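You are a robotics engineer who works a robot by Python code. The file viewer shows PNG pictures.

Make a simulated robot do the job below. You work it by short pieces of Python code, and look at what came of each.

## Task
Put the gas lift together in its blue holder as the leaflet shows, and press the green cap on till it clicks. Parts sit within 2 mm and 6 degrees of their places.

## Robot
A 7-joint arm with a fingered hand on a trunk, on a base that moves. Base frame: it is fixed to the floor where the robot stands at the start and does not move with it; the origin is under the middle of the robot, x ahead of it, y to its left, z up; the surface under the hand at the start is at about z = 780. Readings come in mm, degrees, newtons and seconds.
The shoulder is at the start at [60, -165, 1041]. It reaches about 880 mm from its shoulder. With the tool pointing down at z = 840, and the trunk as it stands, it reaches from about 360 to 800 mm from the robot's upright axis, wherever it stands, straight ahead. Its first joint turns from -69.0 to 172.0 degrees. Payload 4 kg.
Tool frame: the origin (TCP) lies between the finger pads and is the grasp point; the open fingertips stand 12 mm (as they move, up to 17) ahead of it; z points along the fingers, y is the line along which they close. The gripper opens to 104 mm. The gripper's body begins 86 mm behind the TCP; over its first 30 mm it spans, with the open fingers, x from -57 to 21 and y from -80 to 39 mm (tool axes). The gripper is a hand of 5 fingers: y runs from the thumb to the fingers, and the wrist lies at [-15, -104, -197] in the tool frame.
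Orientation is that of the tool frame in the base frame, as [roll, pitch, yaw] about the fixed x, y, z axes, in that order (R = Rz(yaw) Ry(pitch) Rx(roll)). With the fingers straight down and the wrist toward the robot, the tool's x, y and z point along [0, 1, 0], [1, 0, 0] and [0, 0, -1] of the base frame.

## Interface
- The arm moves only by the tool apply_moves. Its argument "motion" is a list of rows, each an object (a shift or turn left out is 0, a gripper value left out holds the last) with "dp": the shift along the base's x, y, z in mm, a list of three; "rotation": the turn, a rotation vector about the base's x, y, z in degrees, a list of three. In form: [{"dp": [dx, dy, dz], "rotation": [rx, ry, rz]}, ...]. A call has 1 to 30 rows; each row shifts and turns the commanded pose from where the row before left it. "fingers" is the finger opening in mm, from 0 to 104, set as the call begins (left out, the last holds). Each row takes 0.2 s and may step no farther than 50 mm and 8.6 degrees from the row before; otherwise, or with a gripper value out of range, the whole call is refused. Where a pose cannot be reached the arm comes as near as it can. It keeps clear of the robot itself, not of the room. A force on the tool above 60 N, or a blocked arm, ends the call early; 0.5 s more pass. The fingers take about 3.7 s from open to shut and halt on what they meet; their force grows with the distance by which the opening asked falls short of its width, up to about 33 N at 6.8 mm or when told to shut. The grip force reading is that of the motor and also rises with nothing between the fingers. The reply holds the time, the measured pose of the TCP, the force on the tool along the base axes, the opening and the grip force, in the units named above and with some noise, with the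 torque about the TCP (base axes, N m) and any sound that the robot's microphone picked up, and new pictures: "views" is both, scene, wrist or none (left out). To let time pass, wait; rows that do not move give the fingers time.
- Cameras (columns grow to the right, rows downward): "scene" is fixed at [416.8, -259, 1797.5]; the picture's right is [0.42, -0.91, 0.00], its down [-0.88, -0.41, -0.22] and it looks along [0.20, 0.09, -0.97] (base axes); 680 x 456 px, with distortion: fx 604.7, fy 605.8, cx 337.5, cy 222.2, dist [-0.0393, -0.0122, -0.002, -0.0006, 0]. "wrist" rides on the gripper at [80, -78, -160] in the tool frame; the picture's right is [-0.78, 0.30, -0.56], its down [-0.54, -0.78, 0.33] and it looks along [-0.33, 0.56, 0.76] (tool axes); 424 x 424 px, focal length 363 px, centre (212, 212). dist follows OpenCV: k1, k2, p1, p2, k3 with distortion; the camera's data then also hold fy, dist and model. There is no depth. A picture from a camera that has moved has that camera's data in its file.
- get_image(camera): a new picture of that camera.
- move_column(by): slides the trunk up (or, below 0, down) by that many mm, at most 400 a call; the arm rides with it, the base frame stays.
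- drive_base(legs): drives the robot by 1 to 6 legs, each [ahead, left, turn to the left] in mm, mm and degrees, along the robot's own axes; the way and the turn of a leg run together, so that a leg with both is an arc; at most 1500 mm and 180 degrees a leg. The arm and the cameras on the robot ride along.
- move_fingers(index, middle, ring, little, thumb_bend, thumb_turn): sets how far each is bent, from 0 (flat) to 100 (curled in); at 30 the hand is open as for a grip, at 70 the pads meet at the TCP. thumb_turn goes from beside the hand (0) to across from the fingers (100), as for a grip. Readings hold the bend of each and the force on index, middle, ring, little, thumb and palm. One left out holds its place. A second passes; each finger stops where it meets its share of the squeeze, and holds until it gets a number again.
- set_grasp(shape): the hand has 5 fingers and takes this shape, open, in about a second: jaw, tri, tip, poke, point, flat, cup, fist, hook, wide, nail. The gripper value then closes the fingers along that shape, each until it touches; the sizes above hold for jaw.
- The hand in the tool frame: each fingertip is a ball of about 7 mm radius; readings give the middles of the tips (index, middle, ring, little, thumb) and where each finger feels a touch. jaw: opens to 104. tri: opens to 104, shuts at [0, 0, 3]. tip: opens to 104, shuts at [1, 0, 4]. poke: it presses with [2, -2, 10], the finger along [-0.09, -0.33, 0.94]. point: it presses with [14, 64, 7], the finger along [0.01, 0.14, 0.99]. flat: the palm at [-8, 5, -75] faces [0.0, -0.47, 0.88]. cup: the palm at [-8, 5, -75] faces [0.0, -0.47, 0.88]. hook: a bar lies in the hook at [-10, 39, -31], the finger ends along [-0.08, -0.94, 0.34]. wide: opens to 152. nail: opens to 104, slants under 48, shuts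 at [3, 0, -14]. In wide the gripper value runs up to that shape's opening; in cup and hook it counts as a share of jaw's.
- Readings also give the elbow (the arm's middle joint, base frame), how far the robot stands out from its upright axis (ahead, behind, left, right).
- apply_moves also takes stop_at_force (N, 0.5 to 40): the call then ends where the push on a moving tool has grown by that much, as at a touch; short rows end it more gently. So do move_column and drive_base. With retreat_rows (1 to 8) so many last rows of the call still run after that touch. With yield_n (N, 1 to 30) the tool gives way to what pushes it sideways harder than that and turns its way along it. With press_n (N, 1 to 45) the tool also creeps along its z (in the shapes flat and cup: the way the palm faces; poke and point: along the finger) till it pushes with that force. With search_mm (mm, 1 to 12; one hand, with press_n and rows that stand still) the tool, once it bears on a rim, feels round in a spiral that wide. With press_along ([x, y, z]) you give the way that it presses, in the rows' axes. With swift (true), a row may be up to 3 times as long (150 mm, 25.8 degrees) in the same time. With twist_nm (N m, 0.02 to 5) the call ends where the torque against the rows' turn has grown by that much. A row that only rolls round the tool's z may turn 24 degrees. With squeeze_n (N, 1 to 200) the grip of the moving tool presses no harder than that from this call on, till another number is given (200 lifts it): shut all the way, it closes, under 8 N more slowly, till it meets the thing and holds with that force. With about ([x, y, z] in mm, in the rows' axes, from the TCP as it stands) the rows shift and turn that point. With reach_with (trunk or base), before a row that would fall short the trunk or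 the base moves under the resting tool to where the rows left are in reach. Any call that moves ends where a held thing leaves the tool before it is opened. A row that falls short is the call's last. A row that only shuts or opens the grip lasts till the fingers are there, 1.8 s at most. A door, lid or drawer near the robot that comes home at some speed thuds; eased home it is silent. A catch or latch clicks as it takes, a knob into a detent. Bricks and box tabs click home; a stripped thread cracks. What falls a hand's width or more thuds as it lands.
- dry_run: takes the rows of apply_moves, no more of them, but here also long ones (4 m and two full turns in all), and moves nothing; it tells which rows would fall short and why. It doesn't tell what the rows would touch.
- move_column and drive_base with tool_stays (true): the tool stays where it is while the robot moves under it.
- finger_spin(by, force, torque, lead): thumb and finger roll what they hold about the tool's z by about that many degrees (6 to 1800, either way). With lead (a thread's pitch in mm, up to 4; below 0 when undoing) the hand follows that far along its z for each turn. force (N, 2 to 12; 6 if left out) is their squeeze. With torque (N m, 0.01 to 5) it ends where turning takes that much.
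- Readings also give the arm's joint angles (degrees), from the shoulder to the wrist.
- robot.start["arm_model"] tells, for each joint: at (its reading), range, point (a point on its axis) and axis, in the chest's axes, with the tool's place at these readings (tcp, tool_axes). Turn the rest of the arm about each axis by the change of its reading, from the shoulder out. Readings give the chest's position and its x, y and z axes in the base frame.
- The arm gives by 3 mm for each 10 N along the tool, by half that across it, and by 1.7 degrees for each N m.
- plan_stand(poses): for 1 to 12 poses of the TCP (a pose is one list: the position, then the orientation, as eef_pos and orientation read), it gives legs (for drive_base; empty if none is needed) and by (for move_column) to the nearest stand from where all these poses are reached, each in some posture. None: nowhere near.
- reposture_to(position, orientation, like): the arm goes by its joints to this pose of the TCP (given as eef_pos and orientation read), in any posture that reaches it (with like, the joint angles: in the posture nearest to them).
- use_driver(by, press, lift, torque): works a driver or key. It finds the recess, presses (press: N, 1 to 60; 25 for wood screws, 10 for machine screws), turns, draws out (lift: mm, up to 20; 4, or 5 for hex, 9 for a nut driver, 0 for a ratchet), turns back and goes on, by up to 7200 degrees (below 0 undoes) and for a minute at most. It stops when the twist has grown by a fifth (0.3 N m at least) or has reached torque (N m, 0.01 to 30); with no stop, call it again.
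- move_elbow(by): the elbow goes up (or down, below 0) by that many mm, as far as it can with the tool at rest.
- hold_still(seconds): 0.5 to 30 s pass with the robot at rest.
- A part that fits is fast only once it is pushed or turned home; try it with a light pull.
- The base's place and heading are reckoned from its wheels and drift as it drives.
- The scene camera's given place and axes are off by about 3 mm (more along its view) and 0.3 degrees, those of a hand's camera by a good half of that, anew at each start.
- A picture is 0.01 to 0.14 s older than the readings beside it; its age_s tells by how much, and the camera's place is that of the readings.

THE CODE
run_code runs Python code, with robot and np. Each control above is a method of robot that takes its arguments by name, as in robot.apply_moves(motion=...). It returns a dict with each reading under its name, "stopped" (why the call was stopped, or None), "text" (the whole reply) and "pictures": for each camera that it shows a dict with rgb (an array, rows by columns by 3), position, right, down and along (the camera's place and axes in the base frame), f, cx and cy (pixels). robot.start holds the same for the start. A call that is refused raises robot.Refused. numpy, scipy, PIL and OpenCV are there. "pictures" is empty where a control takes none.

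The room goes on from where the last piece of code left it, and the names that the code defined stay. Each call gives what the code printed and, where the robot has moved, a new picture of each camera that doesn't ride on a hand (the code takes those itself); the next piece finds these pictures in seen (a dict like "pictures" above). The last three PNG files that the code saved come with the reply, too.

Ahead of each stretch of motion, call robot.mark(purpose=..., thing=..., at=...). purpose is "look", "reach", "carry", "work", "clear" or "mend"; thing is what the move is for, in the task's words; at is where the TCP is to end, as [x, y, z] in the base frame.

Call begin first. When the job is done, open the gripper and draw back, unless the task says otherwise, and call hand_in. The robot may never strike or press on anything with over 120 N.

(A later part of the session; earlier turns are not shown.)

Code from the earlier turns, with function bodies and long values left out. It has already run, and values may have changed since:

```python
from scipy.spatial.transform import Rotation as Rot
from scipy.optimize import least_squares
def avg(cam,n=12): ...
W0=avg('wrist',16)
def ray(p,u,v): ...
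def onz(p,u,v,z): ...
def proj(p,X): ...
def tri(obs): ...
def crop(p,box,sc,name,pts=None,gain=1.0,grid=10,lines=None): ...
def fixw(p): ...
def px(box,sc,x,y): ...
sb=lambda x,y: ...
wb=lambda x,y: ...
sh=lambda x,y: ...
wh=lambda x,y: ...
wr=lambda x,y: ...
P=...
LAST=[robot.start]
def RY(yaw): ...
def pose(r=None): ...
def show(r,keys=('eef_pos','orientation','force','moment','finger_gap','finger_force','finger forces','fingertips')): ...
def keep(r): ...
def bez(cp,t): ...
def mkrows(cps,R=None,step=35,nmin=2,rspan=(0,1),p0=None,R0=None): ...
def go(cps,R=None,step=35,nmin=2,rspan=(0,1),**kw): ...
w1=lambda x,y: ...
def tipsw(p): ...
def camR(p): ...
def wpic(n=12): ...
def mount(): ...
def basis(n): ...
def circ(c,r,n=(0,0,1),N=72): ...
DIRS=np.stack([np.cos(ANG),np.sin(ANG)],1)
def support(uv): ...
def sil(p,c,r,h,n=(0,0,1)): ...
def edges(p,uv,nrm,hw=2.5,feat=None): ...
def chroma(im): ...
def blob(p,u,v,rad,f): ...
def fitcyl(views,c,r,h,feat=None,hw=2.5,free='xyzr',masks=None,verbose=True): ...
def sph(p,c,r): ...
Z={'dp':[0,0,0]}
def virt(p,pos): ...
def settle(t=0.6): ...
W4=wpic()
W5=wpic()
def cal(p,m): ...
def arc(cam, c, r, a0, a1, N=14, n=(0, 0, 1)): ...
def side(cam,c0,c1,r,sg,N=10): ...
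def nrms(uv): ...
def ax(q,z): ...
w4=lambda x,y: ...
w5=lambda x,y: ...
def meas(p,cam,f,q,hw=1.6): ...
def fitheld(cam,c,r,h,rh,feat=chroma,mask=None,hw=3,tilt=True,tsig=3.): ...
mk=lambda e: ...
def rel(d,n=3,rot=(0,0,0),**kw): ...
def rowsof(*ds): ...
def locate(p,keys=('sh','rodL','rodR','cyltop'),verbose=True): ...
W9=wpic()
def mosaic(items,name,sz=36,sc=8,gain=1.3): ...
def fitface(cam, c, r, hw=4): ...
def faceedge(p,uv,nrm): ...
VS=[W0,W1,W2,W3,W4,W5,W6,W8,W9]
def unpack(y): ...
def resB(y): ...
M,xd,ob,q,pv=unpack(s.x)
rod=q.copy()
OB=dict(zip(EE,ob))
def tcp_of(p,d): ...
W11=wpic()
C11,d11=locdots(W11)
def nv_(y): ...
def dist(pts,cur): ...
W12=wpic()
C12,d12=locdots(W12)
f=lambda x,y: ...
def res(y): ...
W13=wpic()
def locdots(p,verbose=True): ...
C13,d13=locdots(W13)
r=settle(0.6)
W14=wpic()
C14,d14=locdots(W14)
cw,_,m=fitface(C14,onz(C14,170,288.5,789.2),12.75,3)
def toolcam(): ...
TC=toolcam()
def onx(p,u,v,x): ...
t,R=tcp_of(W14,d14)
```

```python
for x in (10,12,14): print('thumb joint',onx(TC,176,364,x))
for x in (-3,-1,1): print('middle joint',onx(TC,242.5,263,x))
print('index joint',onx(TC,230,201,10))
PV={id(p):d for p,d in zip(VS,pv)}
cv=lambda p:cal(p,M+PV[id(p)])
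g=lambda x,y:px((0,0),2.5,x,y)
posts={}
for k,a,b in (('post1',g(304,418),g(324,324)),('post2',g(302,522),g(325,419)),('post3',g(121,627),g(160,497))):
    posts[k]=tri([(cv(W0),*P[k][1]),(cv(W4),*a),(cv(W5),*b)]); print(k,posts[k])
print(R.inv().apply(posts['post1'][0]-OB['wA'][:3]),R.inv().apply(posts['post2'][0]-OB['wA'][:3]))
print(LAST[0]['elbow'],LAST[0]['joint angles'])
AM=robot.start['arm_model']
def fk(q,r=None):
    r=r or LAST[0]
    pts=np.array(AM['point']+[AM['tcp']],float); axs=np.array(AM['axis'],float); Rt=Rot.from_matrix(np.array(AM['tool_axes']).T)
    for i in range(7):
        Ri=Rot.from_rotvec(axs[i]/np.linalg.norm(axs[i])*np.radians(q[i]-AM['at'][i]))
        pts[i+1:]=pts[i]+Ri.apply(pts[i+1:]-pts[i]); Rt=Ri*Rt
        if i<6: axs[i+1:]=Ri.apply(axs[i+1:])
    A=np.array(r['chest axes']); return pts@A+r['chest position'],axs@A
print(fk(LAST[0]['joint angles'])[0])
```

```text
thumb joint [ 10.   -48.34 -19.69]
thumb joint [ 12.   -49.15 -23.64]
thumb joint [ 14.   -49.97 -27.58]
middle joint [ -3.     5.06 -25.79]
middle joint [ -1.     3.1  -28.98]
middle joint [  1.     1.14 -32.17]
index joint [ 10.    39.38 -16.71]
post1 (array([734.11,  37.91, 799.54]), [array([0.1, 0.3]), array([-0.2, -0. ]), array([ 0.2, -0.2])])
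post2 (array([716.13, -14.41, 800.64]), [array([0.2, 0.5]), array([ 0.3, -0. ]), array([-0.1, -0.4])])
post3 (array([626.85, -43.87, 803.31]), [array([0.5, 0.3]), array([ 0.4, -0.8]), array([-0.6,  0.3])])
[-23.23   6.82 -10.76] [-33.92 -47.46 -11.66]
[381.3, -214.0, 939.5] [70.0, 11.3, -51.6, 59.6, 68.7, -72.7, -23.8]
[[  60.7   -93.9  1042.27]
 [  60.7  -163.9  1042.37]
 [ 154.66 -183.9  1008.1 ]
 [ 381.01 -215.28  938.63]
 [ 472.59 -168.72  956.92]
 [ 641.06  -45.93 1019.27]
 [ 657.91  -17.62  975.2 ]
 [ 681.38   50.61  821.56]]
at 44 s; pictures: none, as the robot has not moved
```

```python
MID=np.array([3.6,-0.5,0])
tg=OB['wA'][:3]-R.apply(MID); tg[2]=787; print(tg)
robot.mark(purpose='reach',thing='washer',at=[float(v) for v in tg])
rows,Q=mkrows([[tg[0],tg[1],818],[tg[0],tg[1],810],tg],None,step=12,p0=t)
r=keep(robot.apply_moves(motion=rows,stop_at_force=3)); print(r['stopped'])
r=settle(0.6); show(r)
W15=wpic(); C15,d15=locdots(W15)
t,R=tcp_of(W15,d15)
cw,_,m=fitface(C15,np.r_[OB['wA'][:2],789.2],12.75,3); print(cw,m,t,'in tool',R.inv().apply(cw[:3]-t))
crop(W15,(130,200,290,360),7,'b.png',gain=1.4,pts=sil(C15,cw[:3],cw[3],0))
```

```text
[713.98  42.24 787.  ]
None
stopped: None
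eef_pos: [713.2, 43.2, 787.9]
orientation: [-179.9, 0.2, 149.7]
force: [-1.1, -0.4, 0.5]
mean force: [0.06, 0.13, -0.04]
moment: [-0.02, -0.01, -0.01]
finger_gap: 35.8
finger_force: 0.1
bend: [67.0, 93.0, 95.0, 96.0, 47.0, 100.0]
finger forces: [0.0, 0.0, 0.0, 0.0, 0.0, 0.0]
fingertips: [[2.6, 24.9, -14.2], [-9.2, -4.3, -47.4], [-25.6, -7.3, -54.8], [-36.9, -8.3, -60.9], [1.8, -26.4, -15.1]]
corr [ 0.41 -0.18 -0.02  0.02  0.03 -0.02] 8
[708.62  46.4  789.2   16.29] 0.24303986340458117 [714.28  42.8  786.31] in tool [ 6.69  0.26 -2.92]
at 47 s; pictures: scene, b.png
```

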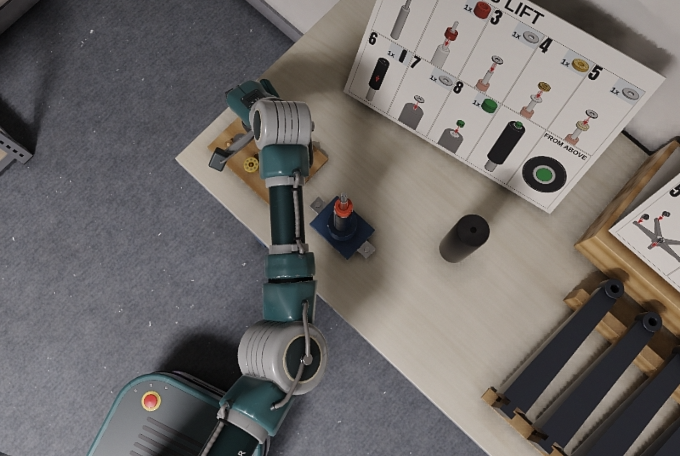

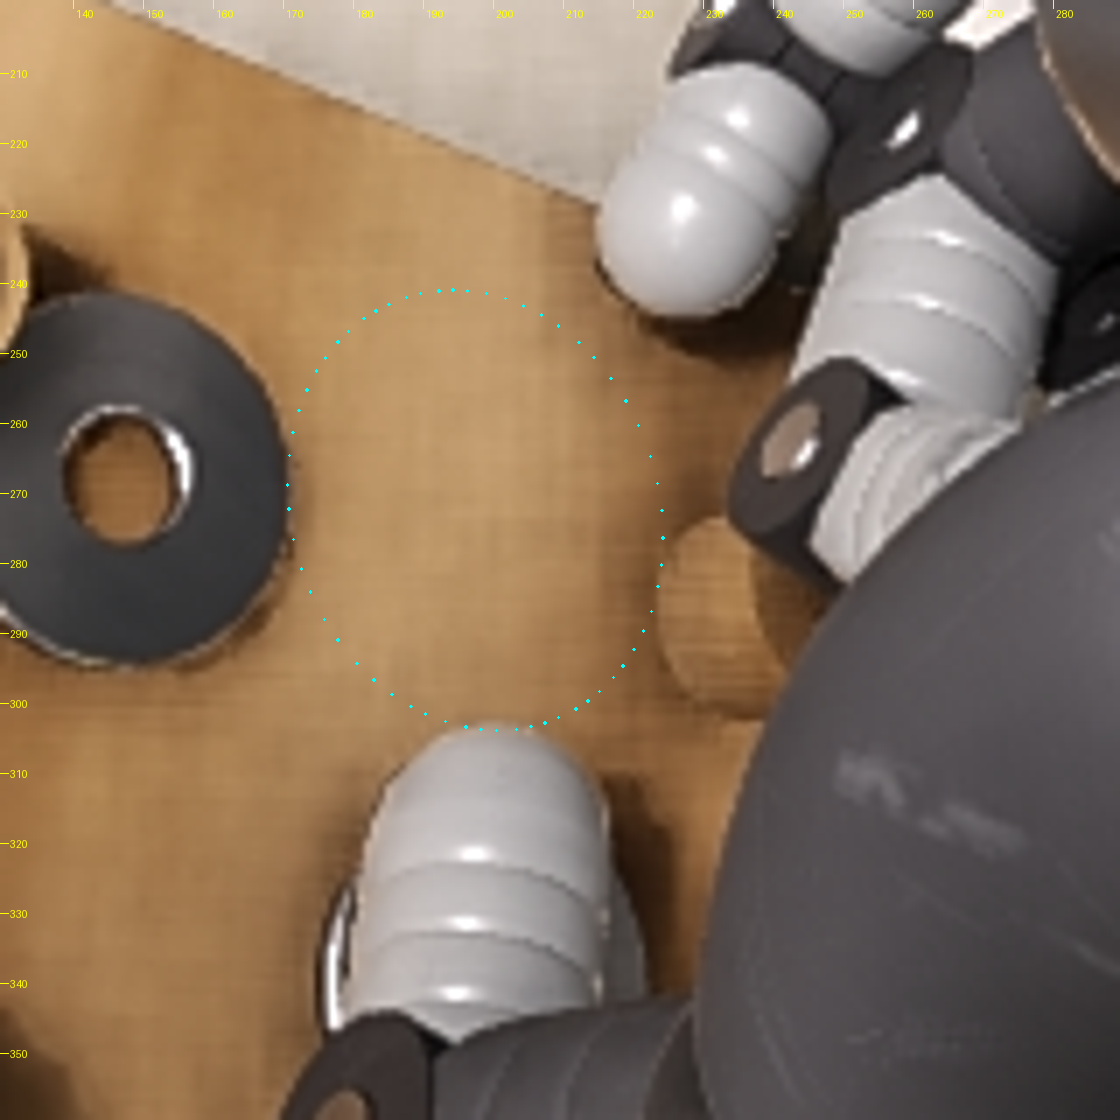

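```python
its=[]
for p,c in ((W9,cv(W9)),(W11,C11),(W12,C12),(W13,C13),(W14,C14),(W15,C15)):
    its.append((p,proj(c,OB['wA'][:3])[0]+[0,20],sil(c,OB['wA'][:3],13,2)))
mosaic(its,'a.png',sz=70,sc=3.2)
crop(W15,(0,0,424,424),2.5,'b.png',gain=1.3,grid=20)
```

```text
at 47 s; pictures: a.png, b.png
```

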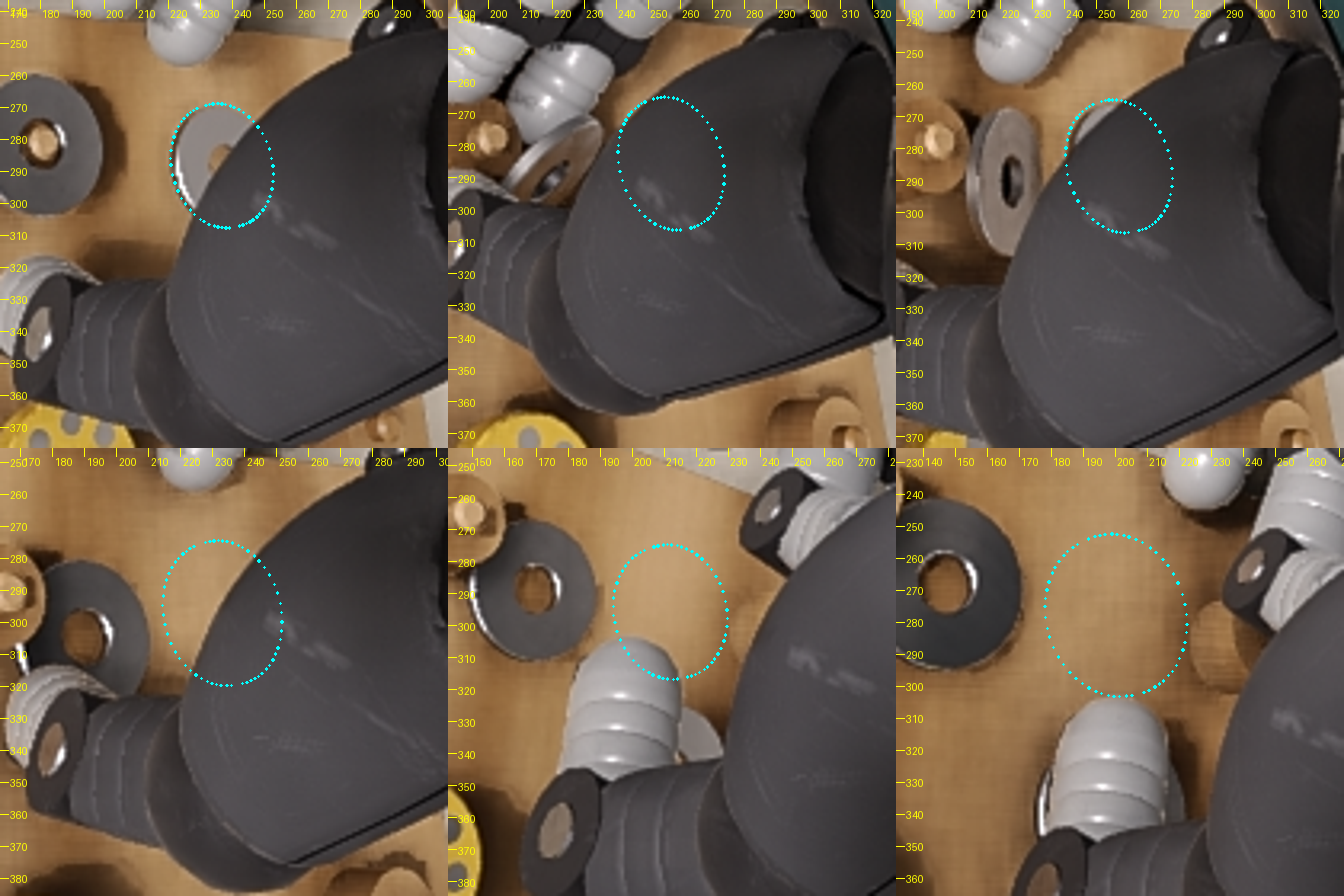

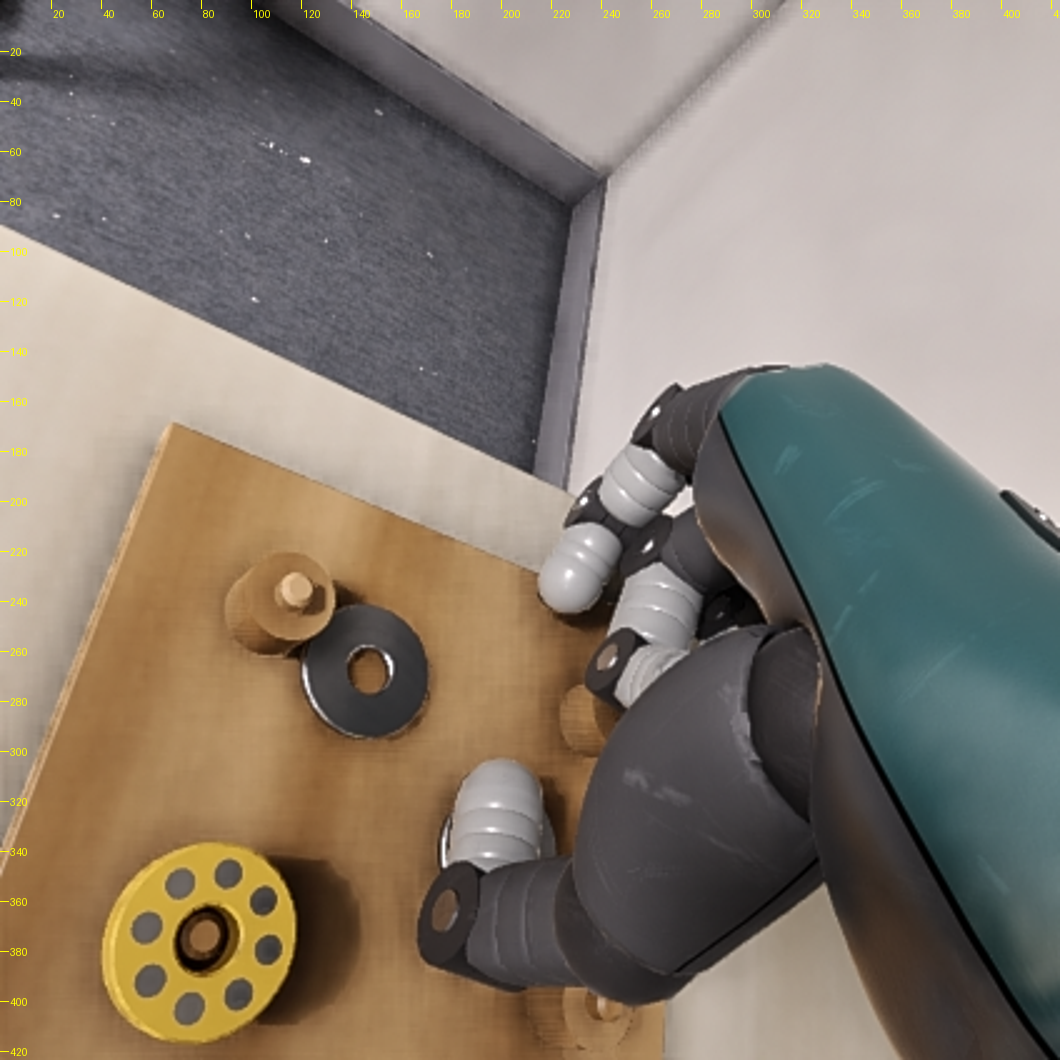

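```python
f=lambda x,y:px((130,200),7,x,y)
e15=np.array([f(*a) for a in [(335,915),(320,960),(322,1010),(615,880),(637,930),(646,985)]])
e14=np.array([f(*a) for a in [(608,880),(645,897),(675,935),(692,980)]])
hull=lambda c,y:np.r_[proj(c,circ([y[0],y[1],789],13,N=600))]
def res(y):
    o=[]
    for c,e in ((C15,e15),(C14,e14)):
        S=sil(c,[y[0],y[1],789.],12.95,1.5); o.append(((e[:,None]-S[None])*DIRS[None]).sum(2).max(1))
    return np.concatenate(o)
s=least_squares(res,onz(C15,199,343,789)[:2]); print(s.x,s.fun)
wA=np.r_[s.x,789.2]
tg=wA-R.apply(MID); tg[2]=786; print(tg)
robot.mark(purpose='mend',thing='washer',at=[float(v) for v in tg])
rows,Q=mkrows([t+[0,0,6],tg+[0,0,7],tg],None,step=12,p0=t)
r=keep(robot.apply_moves(motion=rows,stop_at_force=3)); print(r['stopped'])
r=settle(0.6); show(r)
W16=wpic(); C16,d16=locdots(W16)
t,R=tcp_of(W16,d16)
cw,_,m=fitface(C16,wA,12.75,3); print(cw,m,t,'in tool',R.inv().apply(cw[:3]-t))
crop(W16,(130,200,290,360),7,'b.png',gain=1.4,pts=sil(C16,cw[:3],cw[3],0))
```

```text
[704.92  13.23] [-0.66  0.09 -0.25 -0.67 -0.48 -0.36  0.18  0.67  0.3  -0.18]
[708.28  11.86 786.  ]
stopped in row 4: the force on the tool changed by as much as was asked; the commanded pose now lies on the row's line, as far along as the tool got
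stopped: None
eef_pos: [706.7, 13.8, 787.6]
orientation: [-180.0, 0.2, 149.9]
force: [-2.8, 1.6, 2.1]
mean force: [-2.07, 1.21, 0.59]
moment: [0.05, -0.01, 0.05]
finger_gap: 35.9
finger_force: 0.2
bend: [68.0, 93.0, 95.0, 96.0, 47.0, 100.0]
finger forces: [2.7, 0.0, 0.0, 0.0, 0.0, 0.1]
fingertips: [[2.6, 24.9, -14.2], [-9.2, -4.3, -47.4], [-25.6, -7.3, -54.8], [-36.9, -8.3, -60.9], [1.8, -26.4, -15.1]]
touch: [[-4.1, 31.3, -12.1], -, -, -, -]
corr [ 0.55  0.1   0.11 -0.    0.05 -0.02] 8
[705.21  13.5  789.2   12.62] 0.15812838580459884 [707.25  14.15 789.02] in tool [ 1.45 -1.58 -0.19]
at 50 s; pictures: scene, b.png
```

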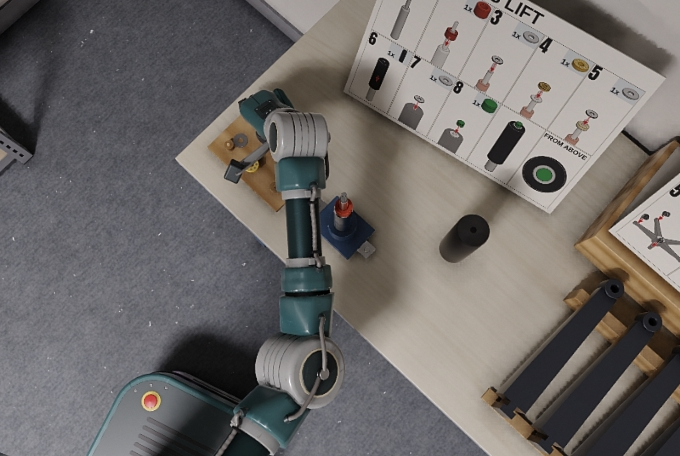

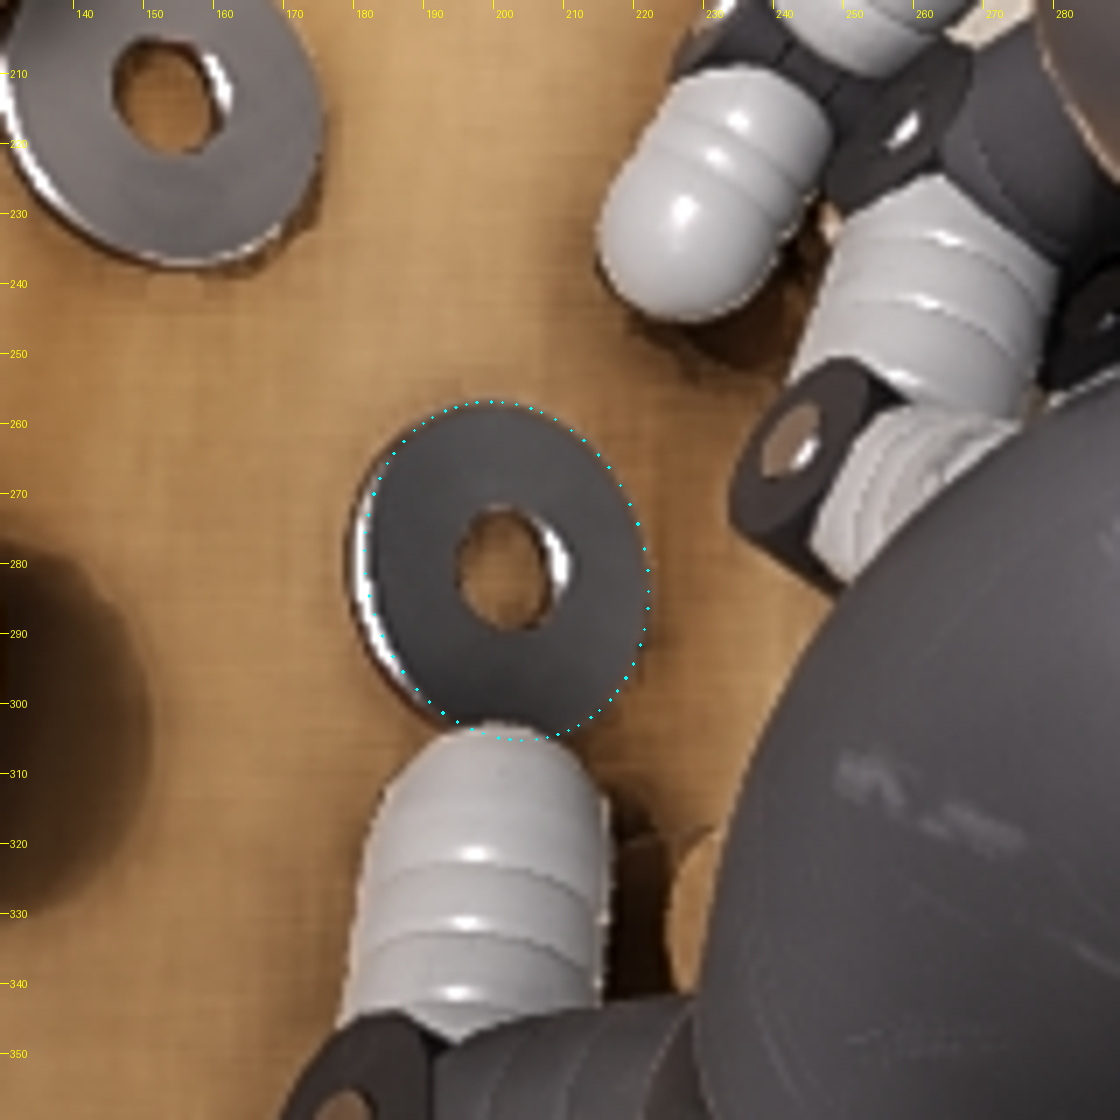

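```python
for x in (-2,0,2): print('middle pip',onx(TC,258.5,218.5,x))
wA=cw[:3].copy()
for yaw in (150,158,160,162,164):
    Rn=RY(yaw); tt=wA-Rn.apply(MID)
    print(yaw,[ (k,np.round(Rn.inv().apply(v-tt)[:2],1).tolist()) for k,v in (('p1',posts['post1'][0]),('p2',posts['post2'][0]),('green',OB['green'][:3]))])
print(R.inv().apply(posts['post1'][0]-t))
crop(W16,(0,0,424,424),2.5,'b.png',gain=1.3,grid=20,pts=proj(C16,[posts['post1'][0],posts['post2'][0],[661.8,60.5,802.5]]))
```

```text
middle pip [ -2.    29.97 -30.17]
middle pip [  0.    27.38 -33.3 ]
middle pip [  2.    24.79 -36.42]
150 [('p1', [-9.2, 35.1]), ('p2', [-19.8, -19.2]), ('green', [-31.6, -72.9])]
158 [('p1', [-14.1, 33.0]), ('p2', [-17.0, -22.3]), ('green', [-21.1, -77.0])]
160 [('p1', [-15.2, 32.3]), ('p2', [-16.2, -23.0]), ('green', [-18.5, -77.9])]
162 [('p1', [-16.3, 31.6]), ('p2', [-15.4, -23.7]), ('green', [-15.7, -78.6])]
164 [('p1', [-17.5, 30.9]), ('p2', [-14.6, -24.3]), ('green', [-13.0, -79.2])]
[-11.4   34.02 -10.48]
at 50 s; pictures: b.png
```

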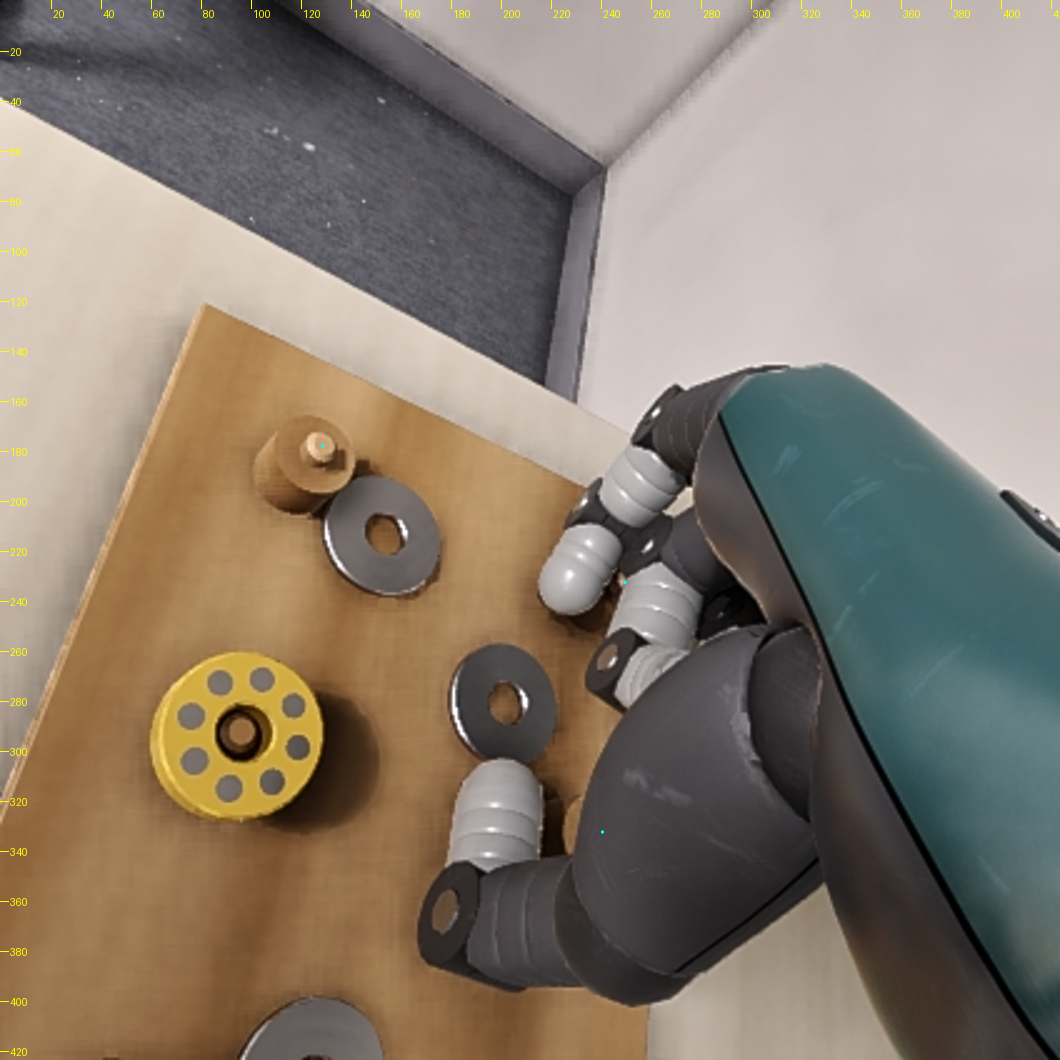

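```python
def forearm_gap(r=None):
    r=r or LAST[0]; pts,_=fk(r['joint angles'],r); a,b=pts[3],pts[5]; L=np.linspace(a,b,100); d=np.linalg.norm(L[:,:2]-rod[:2],axis=1); i=d.argmin(); return d[i],L[i],a,b
print(forearm_gap())
Rn=RY(160); tg=wA-Rn.apply(MID); tg[2]=786.; print(tg)
robot.mark(purpose='reach',thing='washer',at=[float(v) for v in tg])
t0=(t+W16['eef'])/2
rows,Q=mkrows([t0+[0,0,1],tg],Rn,step=12,p0=t0,R0=R,nmin=4,rspan=(0,0.8))
r=keep(robot.apply_moves(motion=rows)); print(r['stopped'])
r=settle(0.6); show(r); print(forearm_gap())
W17=wpic(); C17,d17=locdots(W17)
t,R=tcp_of(W17,d17)
cw,_,m=fitface(C17,wA,12.75,3); print(cw,m,t,'in tool',R.inv().apply(cw[:3]-t))
crop(W17,(130,200,290,360),7,'b.png',gain=1.4,pts=sil(C17,cw[:3],cw[3],0))
```

```text
(np.float64(66.32661119646849), array([ 587.04, -116.85,  974.96]), array([ 379.7 , -217.06,  938.25]), array([664.79, -79.27, 988.72]))
[708.76  12.74 786.  ]
None
stopped: None
eef_pos: [711.5, 14.0, 784.6]
orientation: [-179.9, -0.1, 159.7]
force: [-0.2, -0.2, -0.4]
mean force: [-0.01, 0.16, 0.0]
moment: [0.01, 0.02, 0.0]
finger_gap: 36.4
finger_force: 0.0
bend: [67.0, 93.0, 95.0, 96.0, 47.0, 100.0]
finger forces: [0.0, 0.0, 0.0, 0.1, 0.0, 0.0]
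fingertips: [[2.0, 26.0, -13.6], [-9.2, -4.3, -47.4], [-25.6, -7.3, -54.8], [-36.9, -8.3, -60.9], [1.8, -26.4, -15.1]]
(np.float64(60.335081879793734), array([ 595.28, -119.83,  973.42]), array([ 386.83, -196.81,  949.7 ]), array([685.91, -86.36, 983.73]))
corr [ 0.37 -0.05 -0.17  0.01  0.03 -0.01] 8
[704.79  13.62 789.2   12.51] 0.16141107362312157 [710.64  13.32 784.85] in tool [ 5.61 -1.75 -4.32]
at 51 s; pictures: scene, b.png
```

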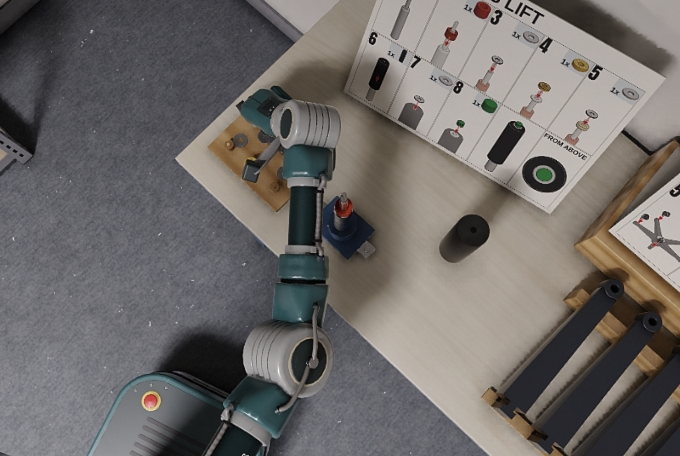

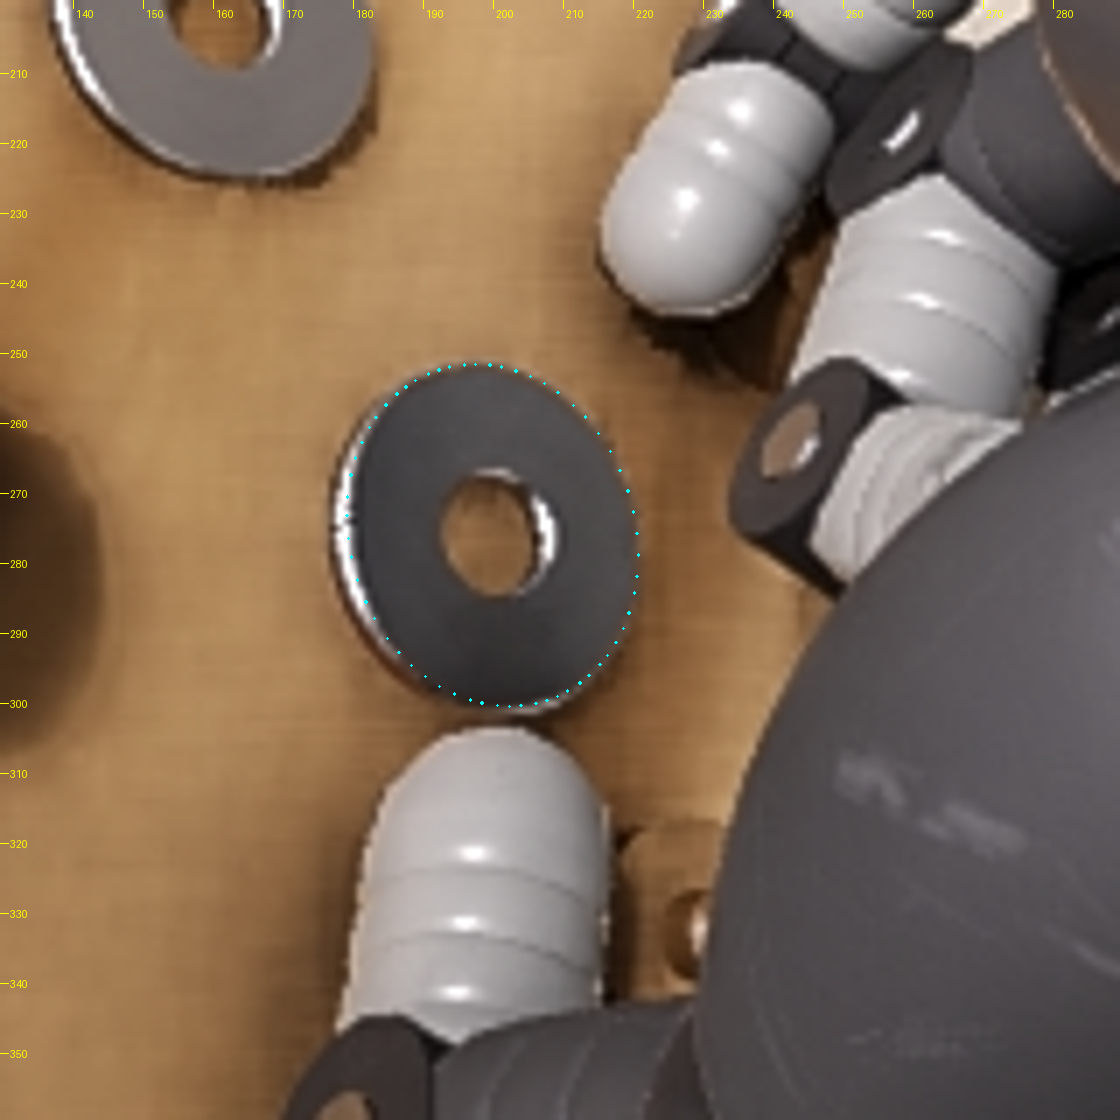

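```python
r=keep(robot.apply_moves(motion=rowsof((-2.1,0,0)))); 
r=keep(robot.apply_moves(motion=[Z]*4,press_n=3)); show(r)
W18=wpic(); C18,d18=locdots(W18)
t,R=tcp_of(W18,d18)
cw,_,m=fitface(C18,wA,12.75,3); print(cw,m,t,'in tool',R.inv().apply(cw[:3]-t))
crop(W18,(130,200,290,360),7,'b.png',gain=1.4,pts=sil(C18,cw[:3],cw[3],0))
```

```text
stopped: None
eef_pos: [707.7, 13.2, 782.0]
orientation: [-179.9, -0.1, 159.7]
force: [-0.6, 0.9, 2.2]
mean force: [-0.04, -0.01, 0.37]
moment: [0.03, -0.04, 0.04]
finger_gap: 36.4
finger_force: 0.0
bend: [67.0, 93.0, 95.0, 96.0, 47.0, 100.0]
finger forces: [0.0, 1.5, 0.1, 0.0, 0.0, 0.1]
fingertips: [[2.0, 26.0, -13.6], [-9.2, -4.3, -47.4], [-25.6, -7.3, -54.8], [-36.9, -8.3, -60.9], [1.8, -26.4, -15.1]]
touch: [-, [-14.6, 31.7, -23.5], -, -, -]
joints allow a turn about the tool's z of: [140.0, -10.0]
corr [ 0.   -0.2   0.04  0.02 -0.   -0.  ] 8
[705.15  13.52 789.2   12.6 ] 0.18816189769992375 [707.66  13.68 782.53] in tool [ 2.32 -1.03 -6.66]
at 53 s; pictures: scene, b.png
```

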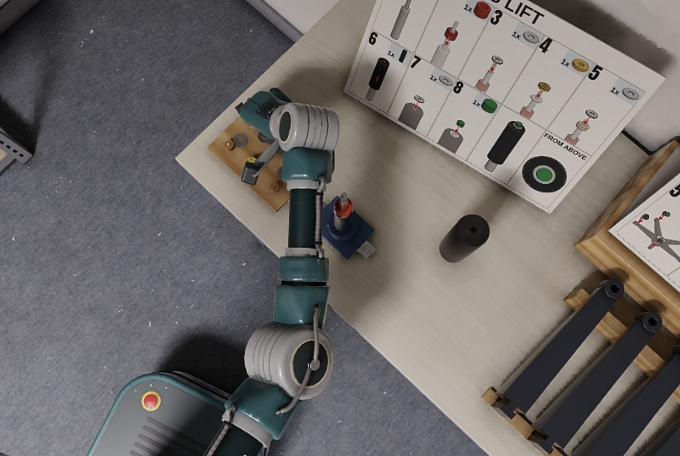

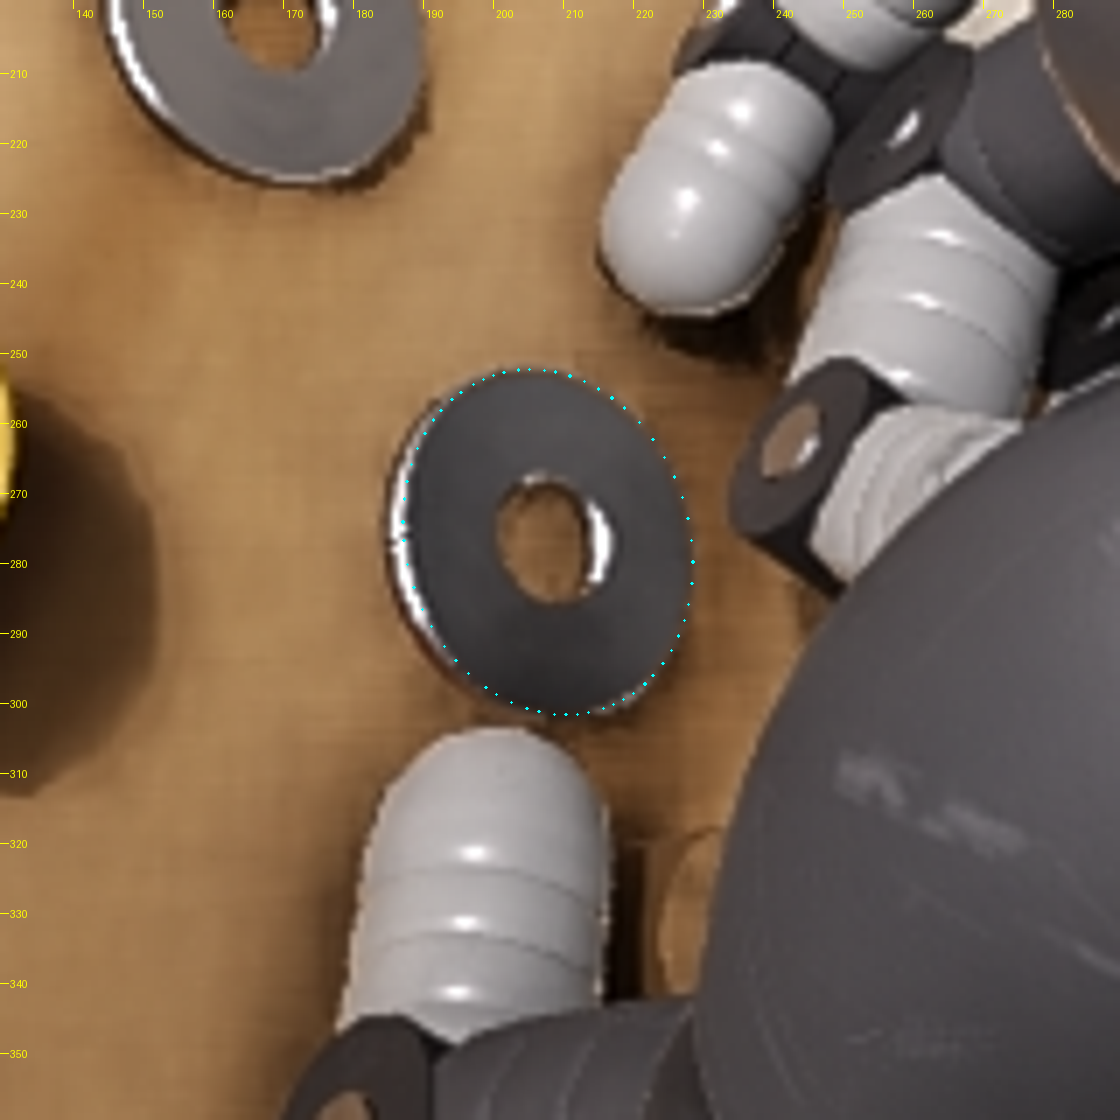

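```python
rv=R.apply([-1.5,-5,0]); ab=R.apply([2.2,0,-7]); dp=R.apply([-1.0,-0.2,-0.8])
r=rel(dp,3,rv,about=[float(v) for v in ab])
r=keep(robot.apply_moves(motion=[Z]*6,press_n=3)); show(r)
W18=wpic(); C18,d18=locdots(W18)
t,R=tcp_of(W18,d18)
cw,_,m=fitface(C18,wA,12.75,3); print(cw,m,t,'in tool',R.inv().apply(cw[:3]-t))
crop(W18,(130,200,290,360),7,'b.png',gain=1.4,pts=sil(C18,cw[:3],cw[3],0))
```

```text
stopped: None
eef_pos: [709.5, 13.1, 780.9]
orientation: [178.6, 5.0, 159.7]
force: [0.9, -0.3, 3.8]
mean force: [0.29, -0.14, 2.58]
moment: [0.03, 0.01, -0.03]
finger_gap: 36.7
finger_force: 0.1
bend: [67.0, 93.0, 95.0, 96.0, 46.0, 100.0]
finger forces: [2.5, 0.0, 0.1, 0.0, 1.6, 0.0]
fingertips: [[2.0, 26.0, -13.6], [-9.2, -4.3, -47.4], [-25.6, -7.3, -54.8], [-36.9, -8.3, -60.9], [2.3, -26.1, -14.7]]
touch: [[4.8, 21.6, -6.5], -, -, -, [2.5, -25.6, -8.2]]
joints allow a turn about the tool's z of: [140.0, -20.0]
corr [ 0.38  0.17 -0.06 -0.01  0.04 -0.02] 8
[705.09  13.54 789.2   12.59] 0.14523592556695766 [709.42  12.91 781.84] in tool [ 3.63 -0.71 -7.73]
at 56 s; pictures: scene, b.png
```

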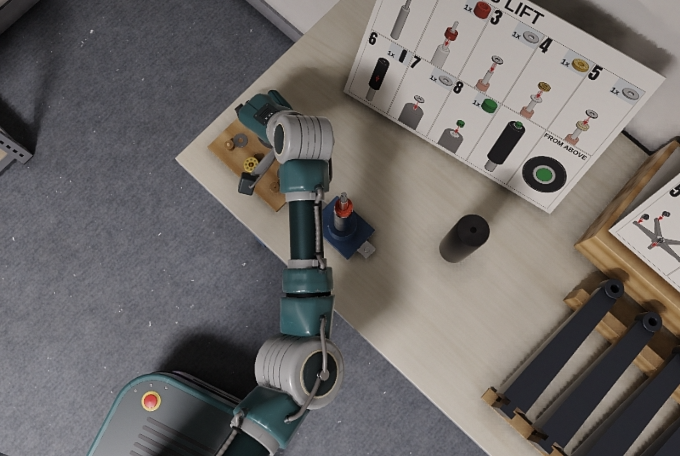

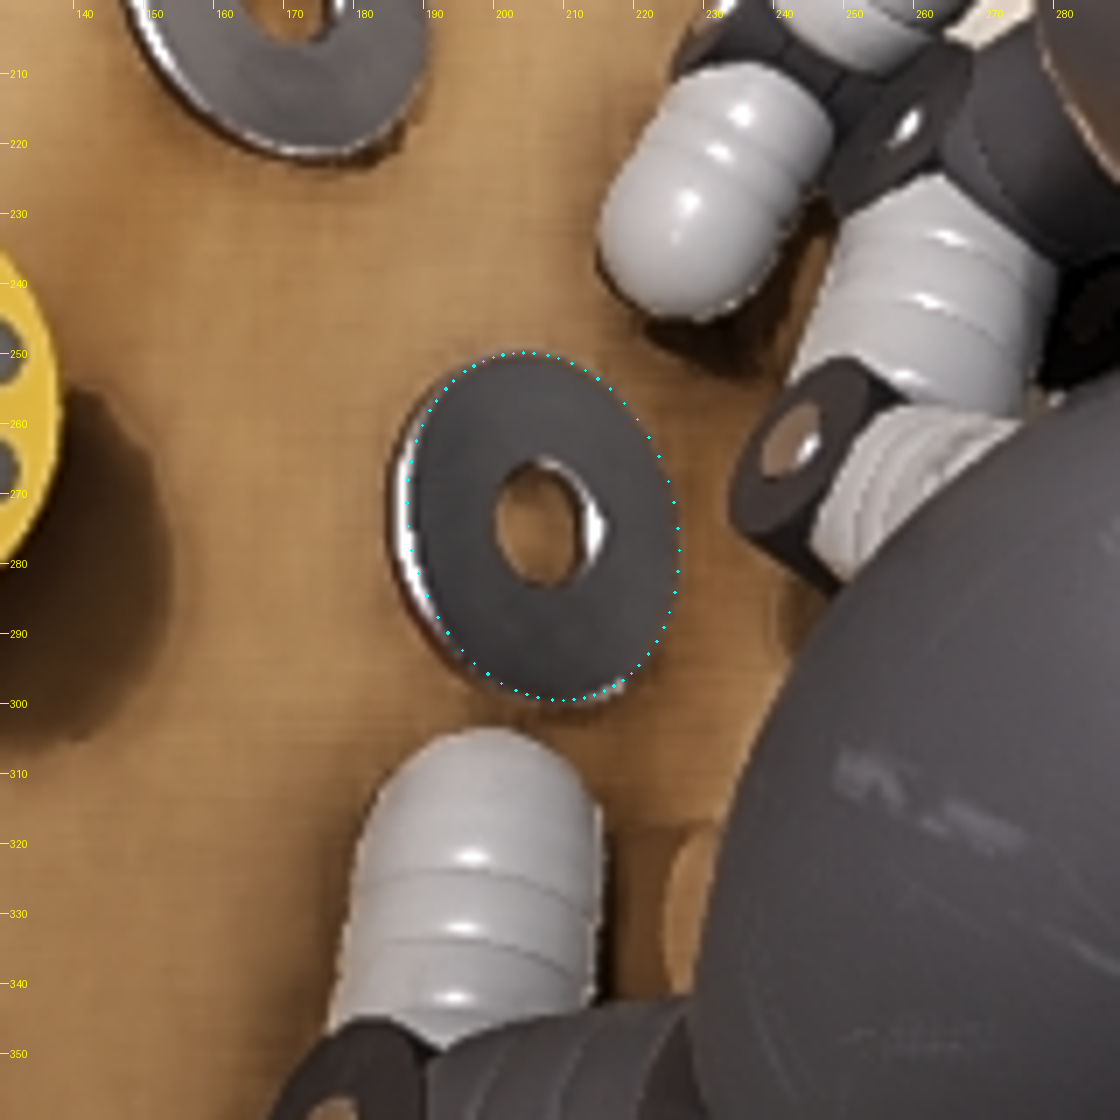

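```python
r=keep(robot.apply_moves(motion=[Z]*3,fingers=0,squeeze_n=5,press_n=3)); show(r)
W19=wpic()
crop(W19,(150,215,270,345),8,'b.png',gain=1.4)
```

```text
stopped: None
eef_pos: [709.5, 11.8, 781.3]
orientation: [178.7, 5.0, 159.7]
force: [0.1, -0.7, 3.8]
mean force: [-0.33, -0.8, 3.59]
moment: [-0.01, 0.01, -0.04]
finger_gap: 20.0
finger_force: 5.0
bend: [72.0, 98.0, 100.0, 100.0, 50.0, 100.0]
finger forces: [7.1, 0.0, 0.1, 0.0, 7.5, 0.1]
fingertips: [[3.1, 17.3, -14.1], [-9.1, -4.2, -53.7], [-24.6, -7.2, -62.2], [-35.8, -8.2, -67.3], [3.2, -19.4, -14.8]]
touch: [[2.0, 12.1, -7.8], -, -, -, [3.4, -13.8, -8.6]]
joints allow a turn about the tool's z of: [140.0, -20.0]
at 58 s; pictures: scene, b.png
```

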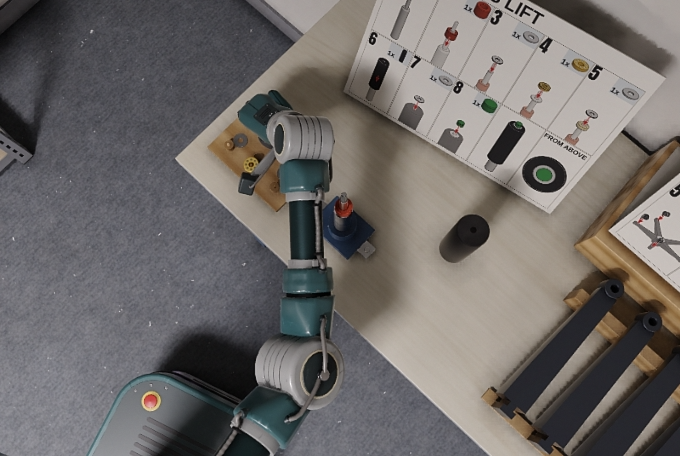

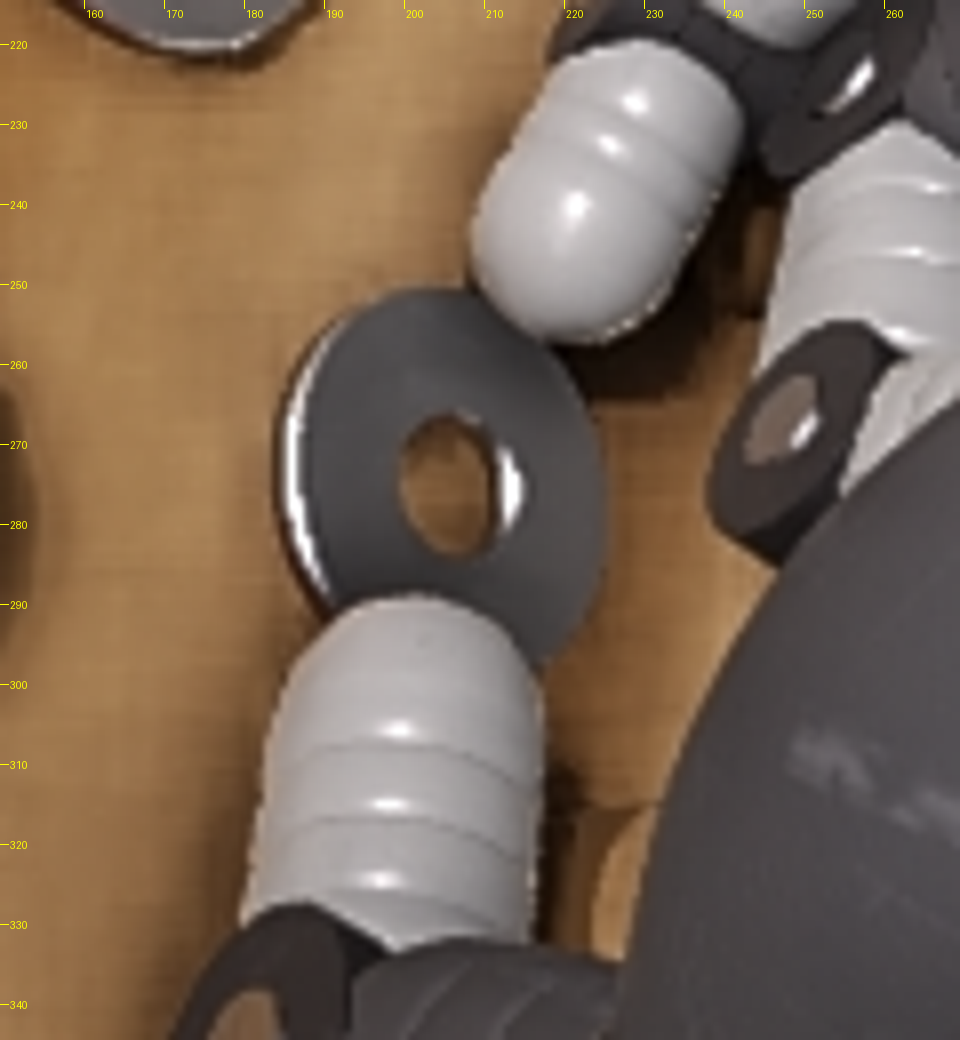

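```python
robot.mark(purpose='carry',thing='washer',at=[620,-177,963])
r=keep(robot.apply_moves(motion=rowsof((0,0,4),(0,0,8),(0,0,8),(0,0,8)))); show(r)
W20=wpic()
def fitwasher(cam,c,r=12.62,rh=4.6,zprior=None,mask=None,t0=(0,0)):
    x=np.r_[c,t0].astype(float); nn=lambda x:[np.tan(np.radians(x[3])),np.tan(np.radians(x[4])),1]
    mask=mask or (lambda e:~(((e[:,1]>286)&(e[:,0]>188)&(e[:,0]<219))|((e[:,1]<260)&(e[:,0]>207))))
    for it in range(5):
        uv=sil(cam,x[:3],r,0,nn(x)); uh=sil(cam,x[:3],rh,0,nn(x))
        e,ok=faceedge(cam,uv,DIRS); ok&=mask(e); e2,ok2=faceedge(cam,uh,-DIRS)
        def res(y):
            o=[((sil(cam,y[:3],r,0,nn(y))-e)*DIRS).sum(1)[ok],0.6*((sil(cam,y[:3],y[5],0,nn(y))-e2)*DIRS).sum(1)[ok2]]
            o=np.concatenate(o); o=o/(1+(o/0.3)**2)**0.35
            return np.r_[o,(y[2]-zprior)*3] if zprior is not None else o
        s=least_squares(res,np.r_[x,rh]); x=s.x[:5]; rh=s.x[5]
    print('washer',x,'hole r',round(rh,2),'res',round(np.median(abs(s.fun)),2),ok.sum())
    return x,np.r_[sil(cam,x[:3],r,0,nn(x)),sil(cam,x[:3],rh,0,nn(x))[::3]]
def inhand(p,uv=(206.5,275),zt=-8.0,**kw):
    # fit in a frame with the tool's origin and the base's axes
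    tc=toolcam(); R=p['R']; c=dict(tc); c['rgb']=p['rgb']
    for k in ('position','right','down','along'): c[k]=R.apply(tc[k])
    return fitwasher(c,onz(c,*uv,-zt),**kw)
inhand(W18,(207.5,274.5)); inhand(W19); x,pts=inhand(W20)
crop(W20,(150,215,270,345),8,'b.png',gain=1.4,pts=pts)
```

```text
stopped: None
eef_pos: [708.7, 11.8, 809.0]
orientation: [178.7, 5.0, 159.7]
force: [-0.2, -1.1, 0.5]
moment: [-0.03, -0.01, 0.01]
finger_gap: 19.4
finger_force: 5.0
bend: [72.0, 99.0, 100.0, 100.0, 50.0, 100.0]
finger forces: [6.1, 0.0, 0.0, 0.1, 5.8, 0.0]
fingertips: [[3.1, 17.5, -12.1], [-8.9, -3.2, -56.6], [-25.4, -4.8, -64.0], [-36.5, -5.9, -69.4], [3.6, -19.2, -13.9]]
touch: [[1.9, 11.9, -7.1], -, -, -, [2.7, -14.0, -7.3]]
joints allow a turn about the tool's z of: [140.0, -20.0]
washer [-3.98  0.86  6.87 -0.22  0.12] hole r 4.74 res 0.11 35
washer [-5.3   0.04  7.76  0.75 -0.34] hole r 4.63 res 0.13 34
washer [-2.99  0.91  4.68 -0.99  0.24] hole r 4.79 res 0.11 36
at 59 s; pictures: scene, b.png
```

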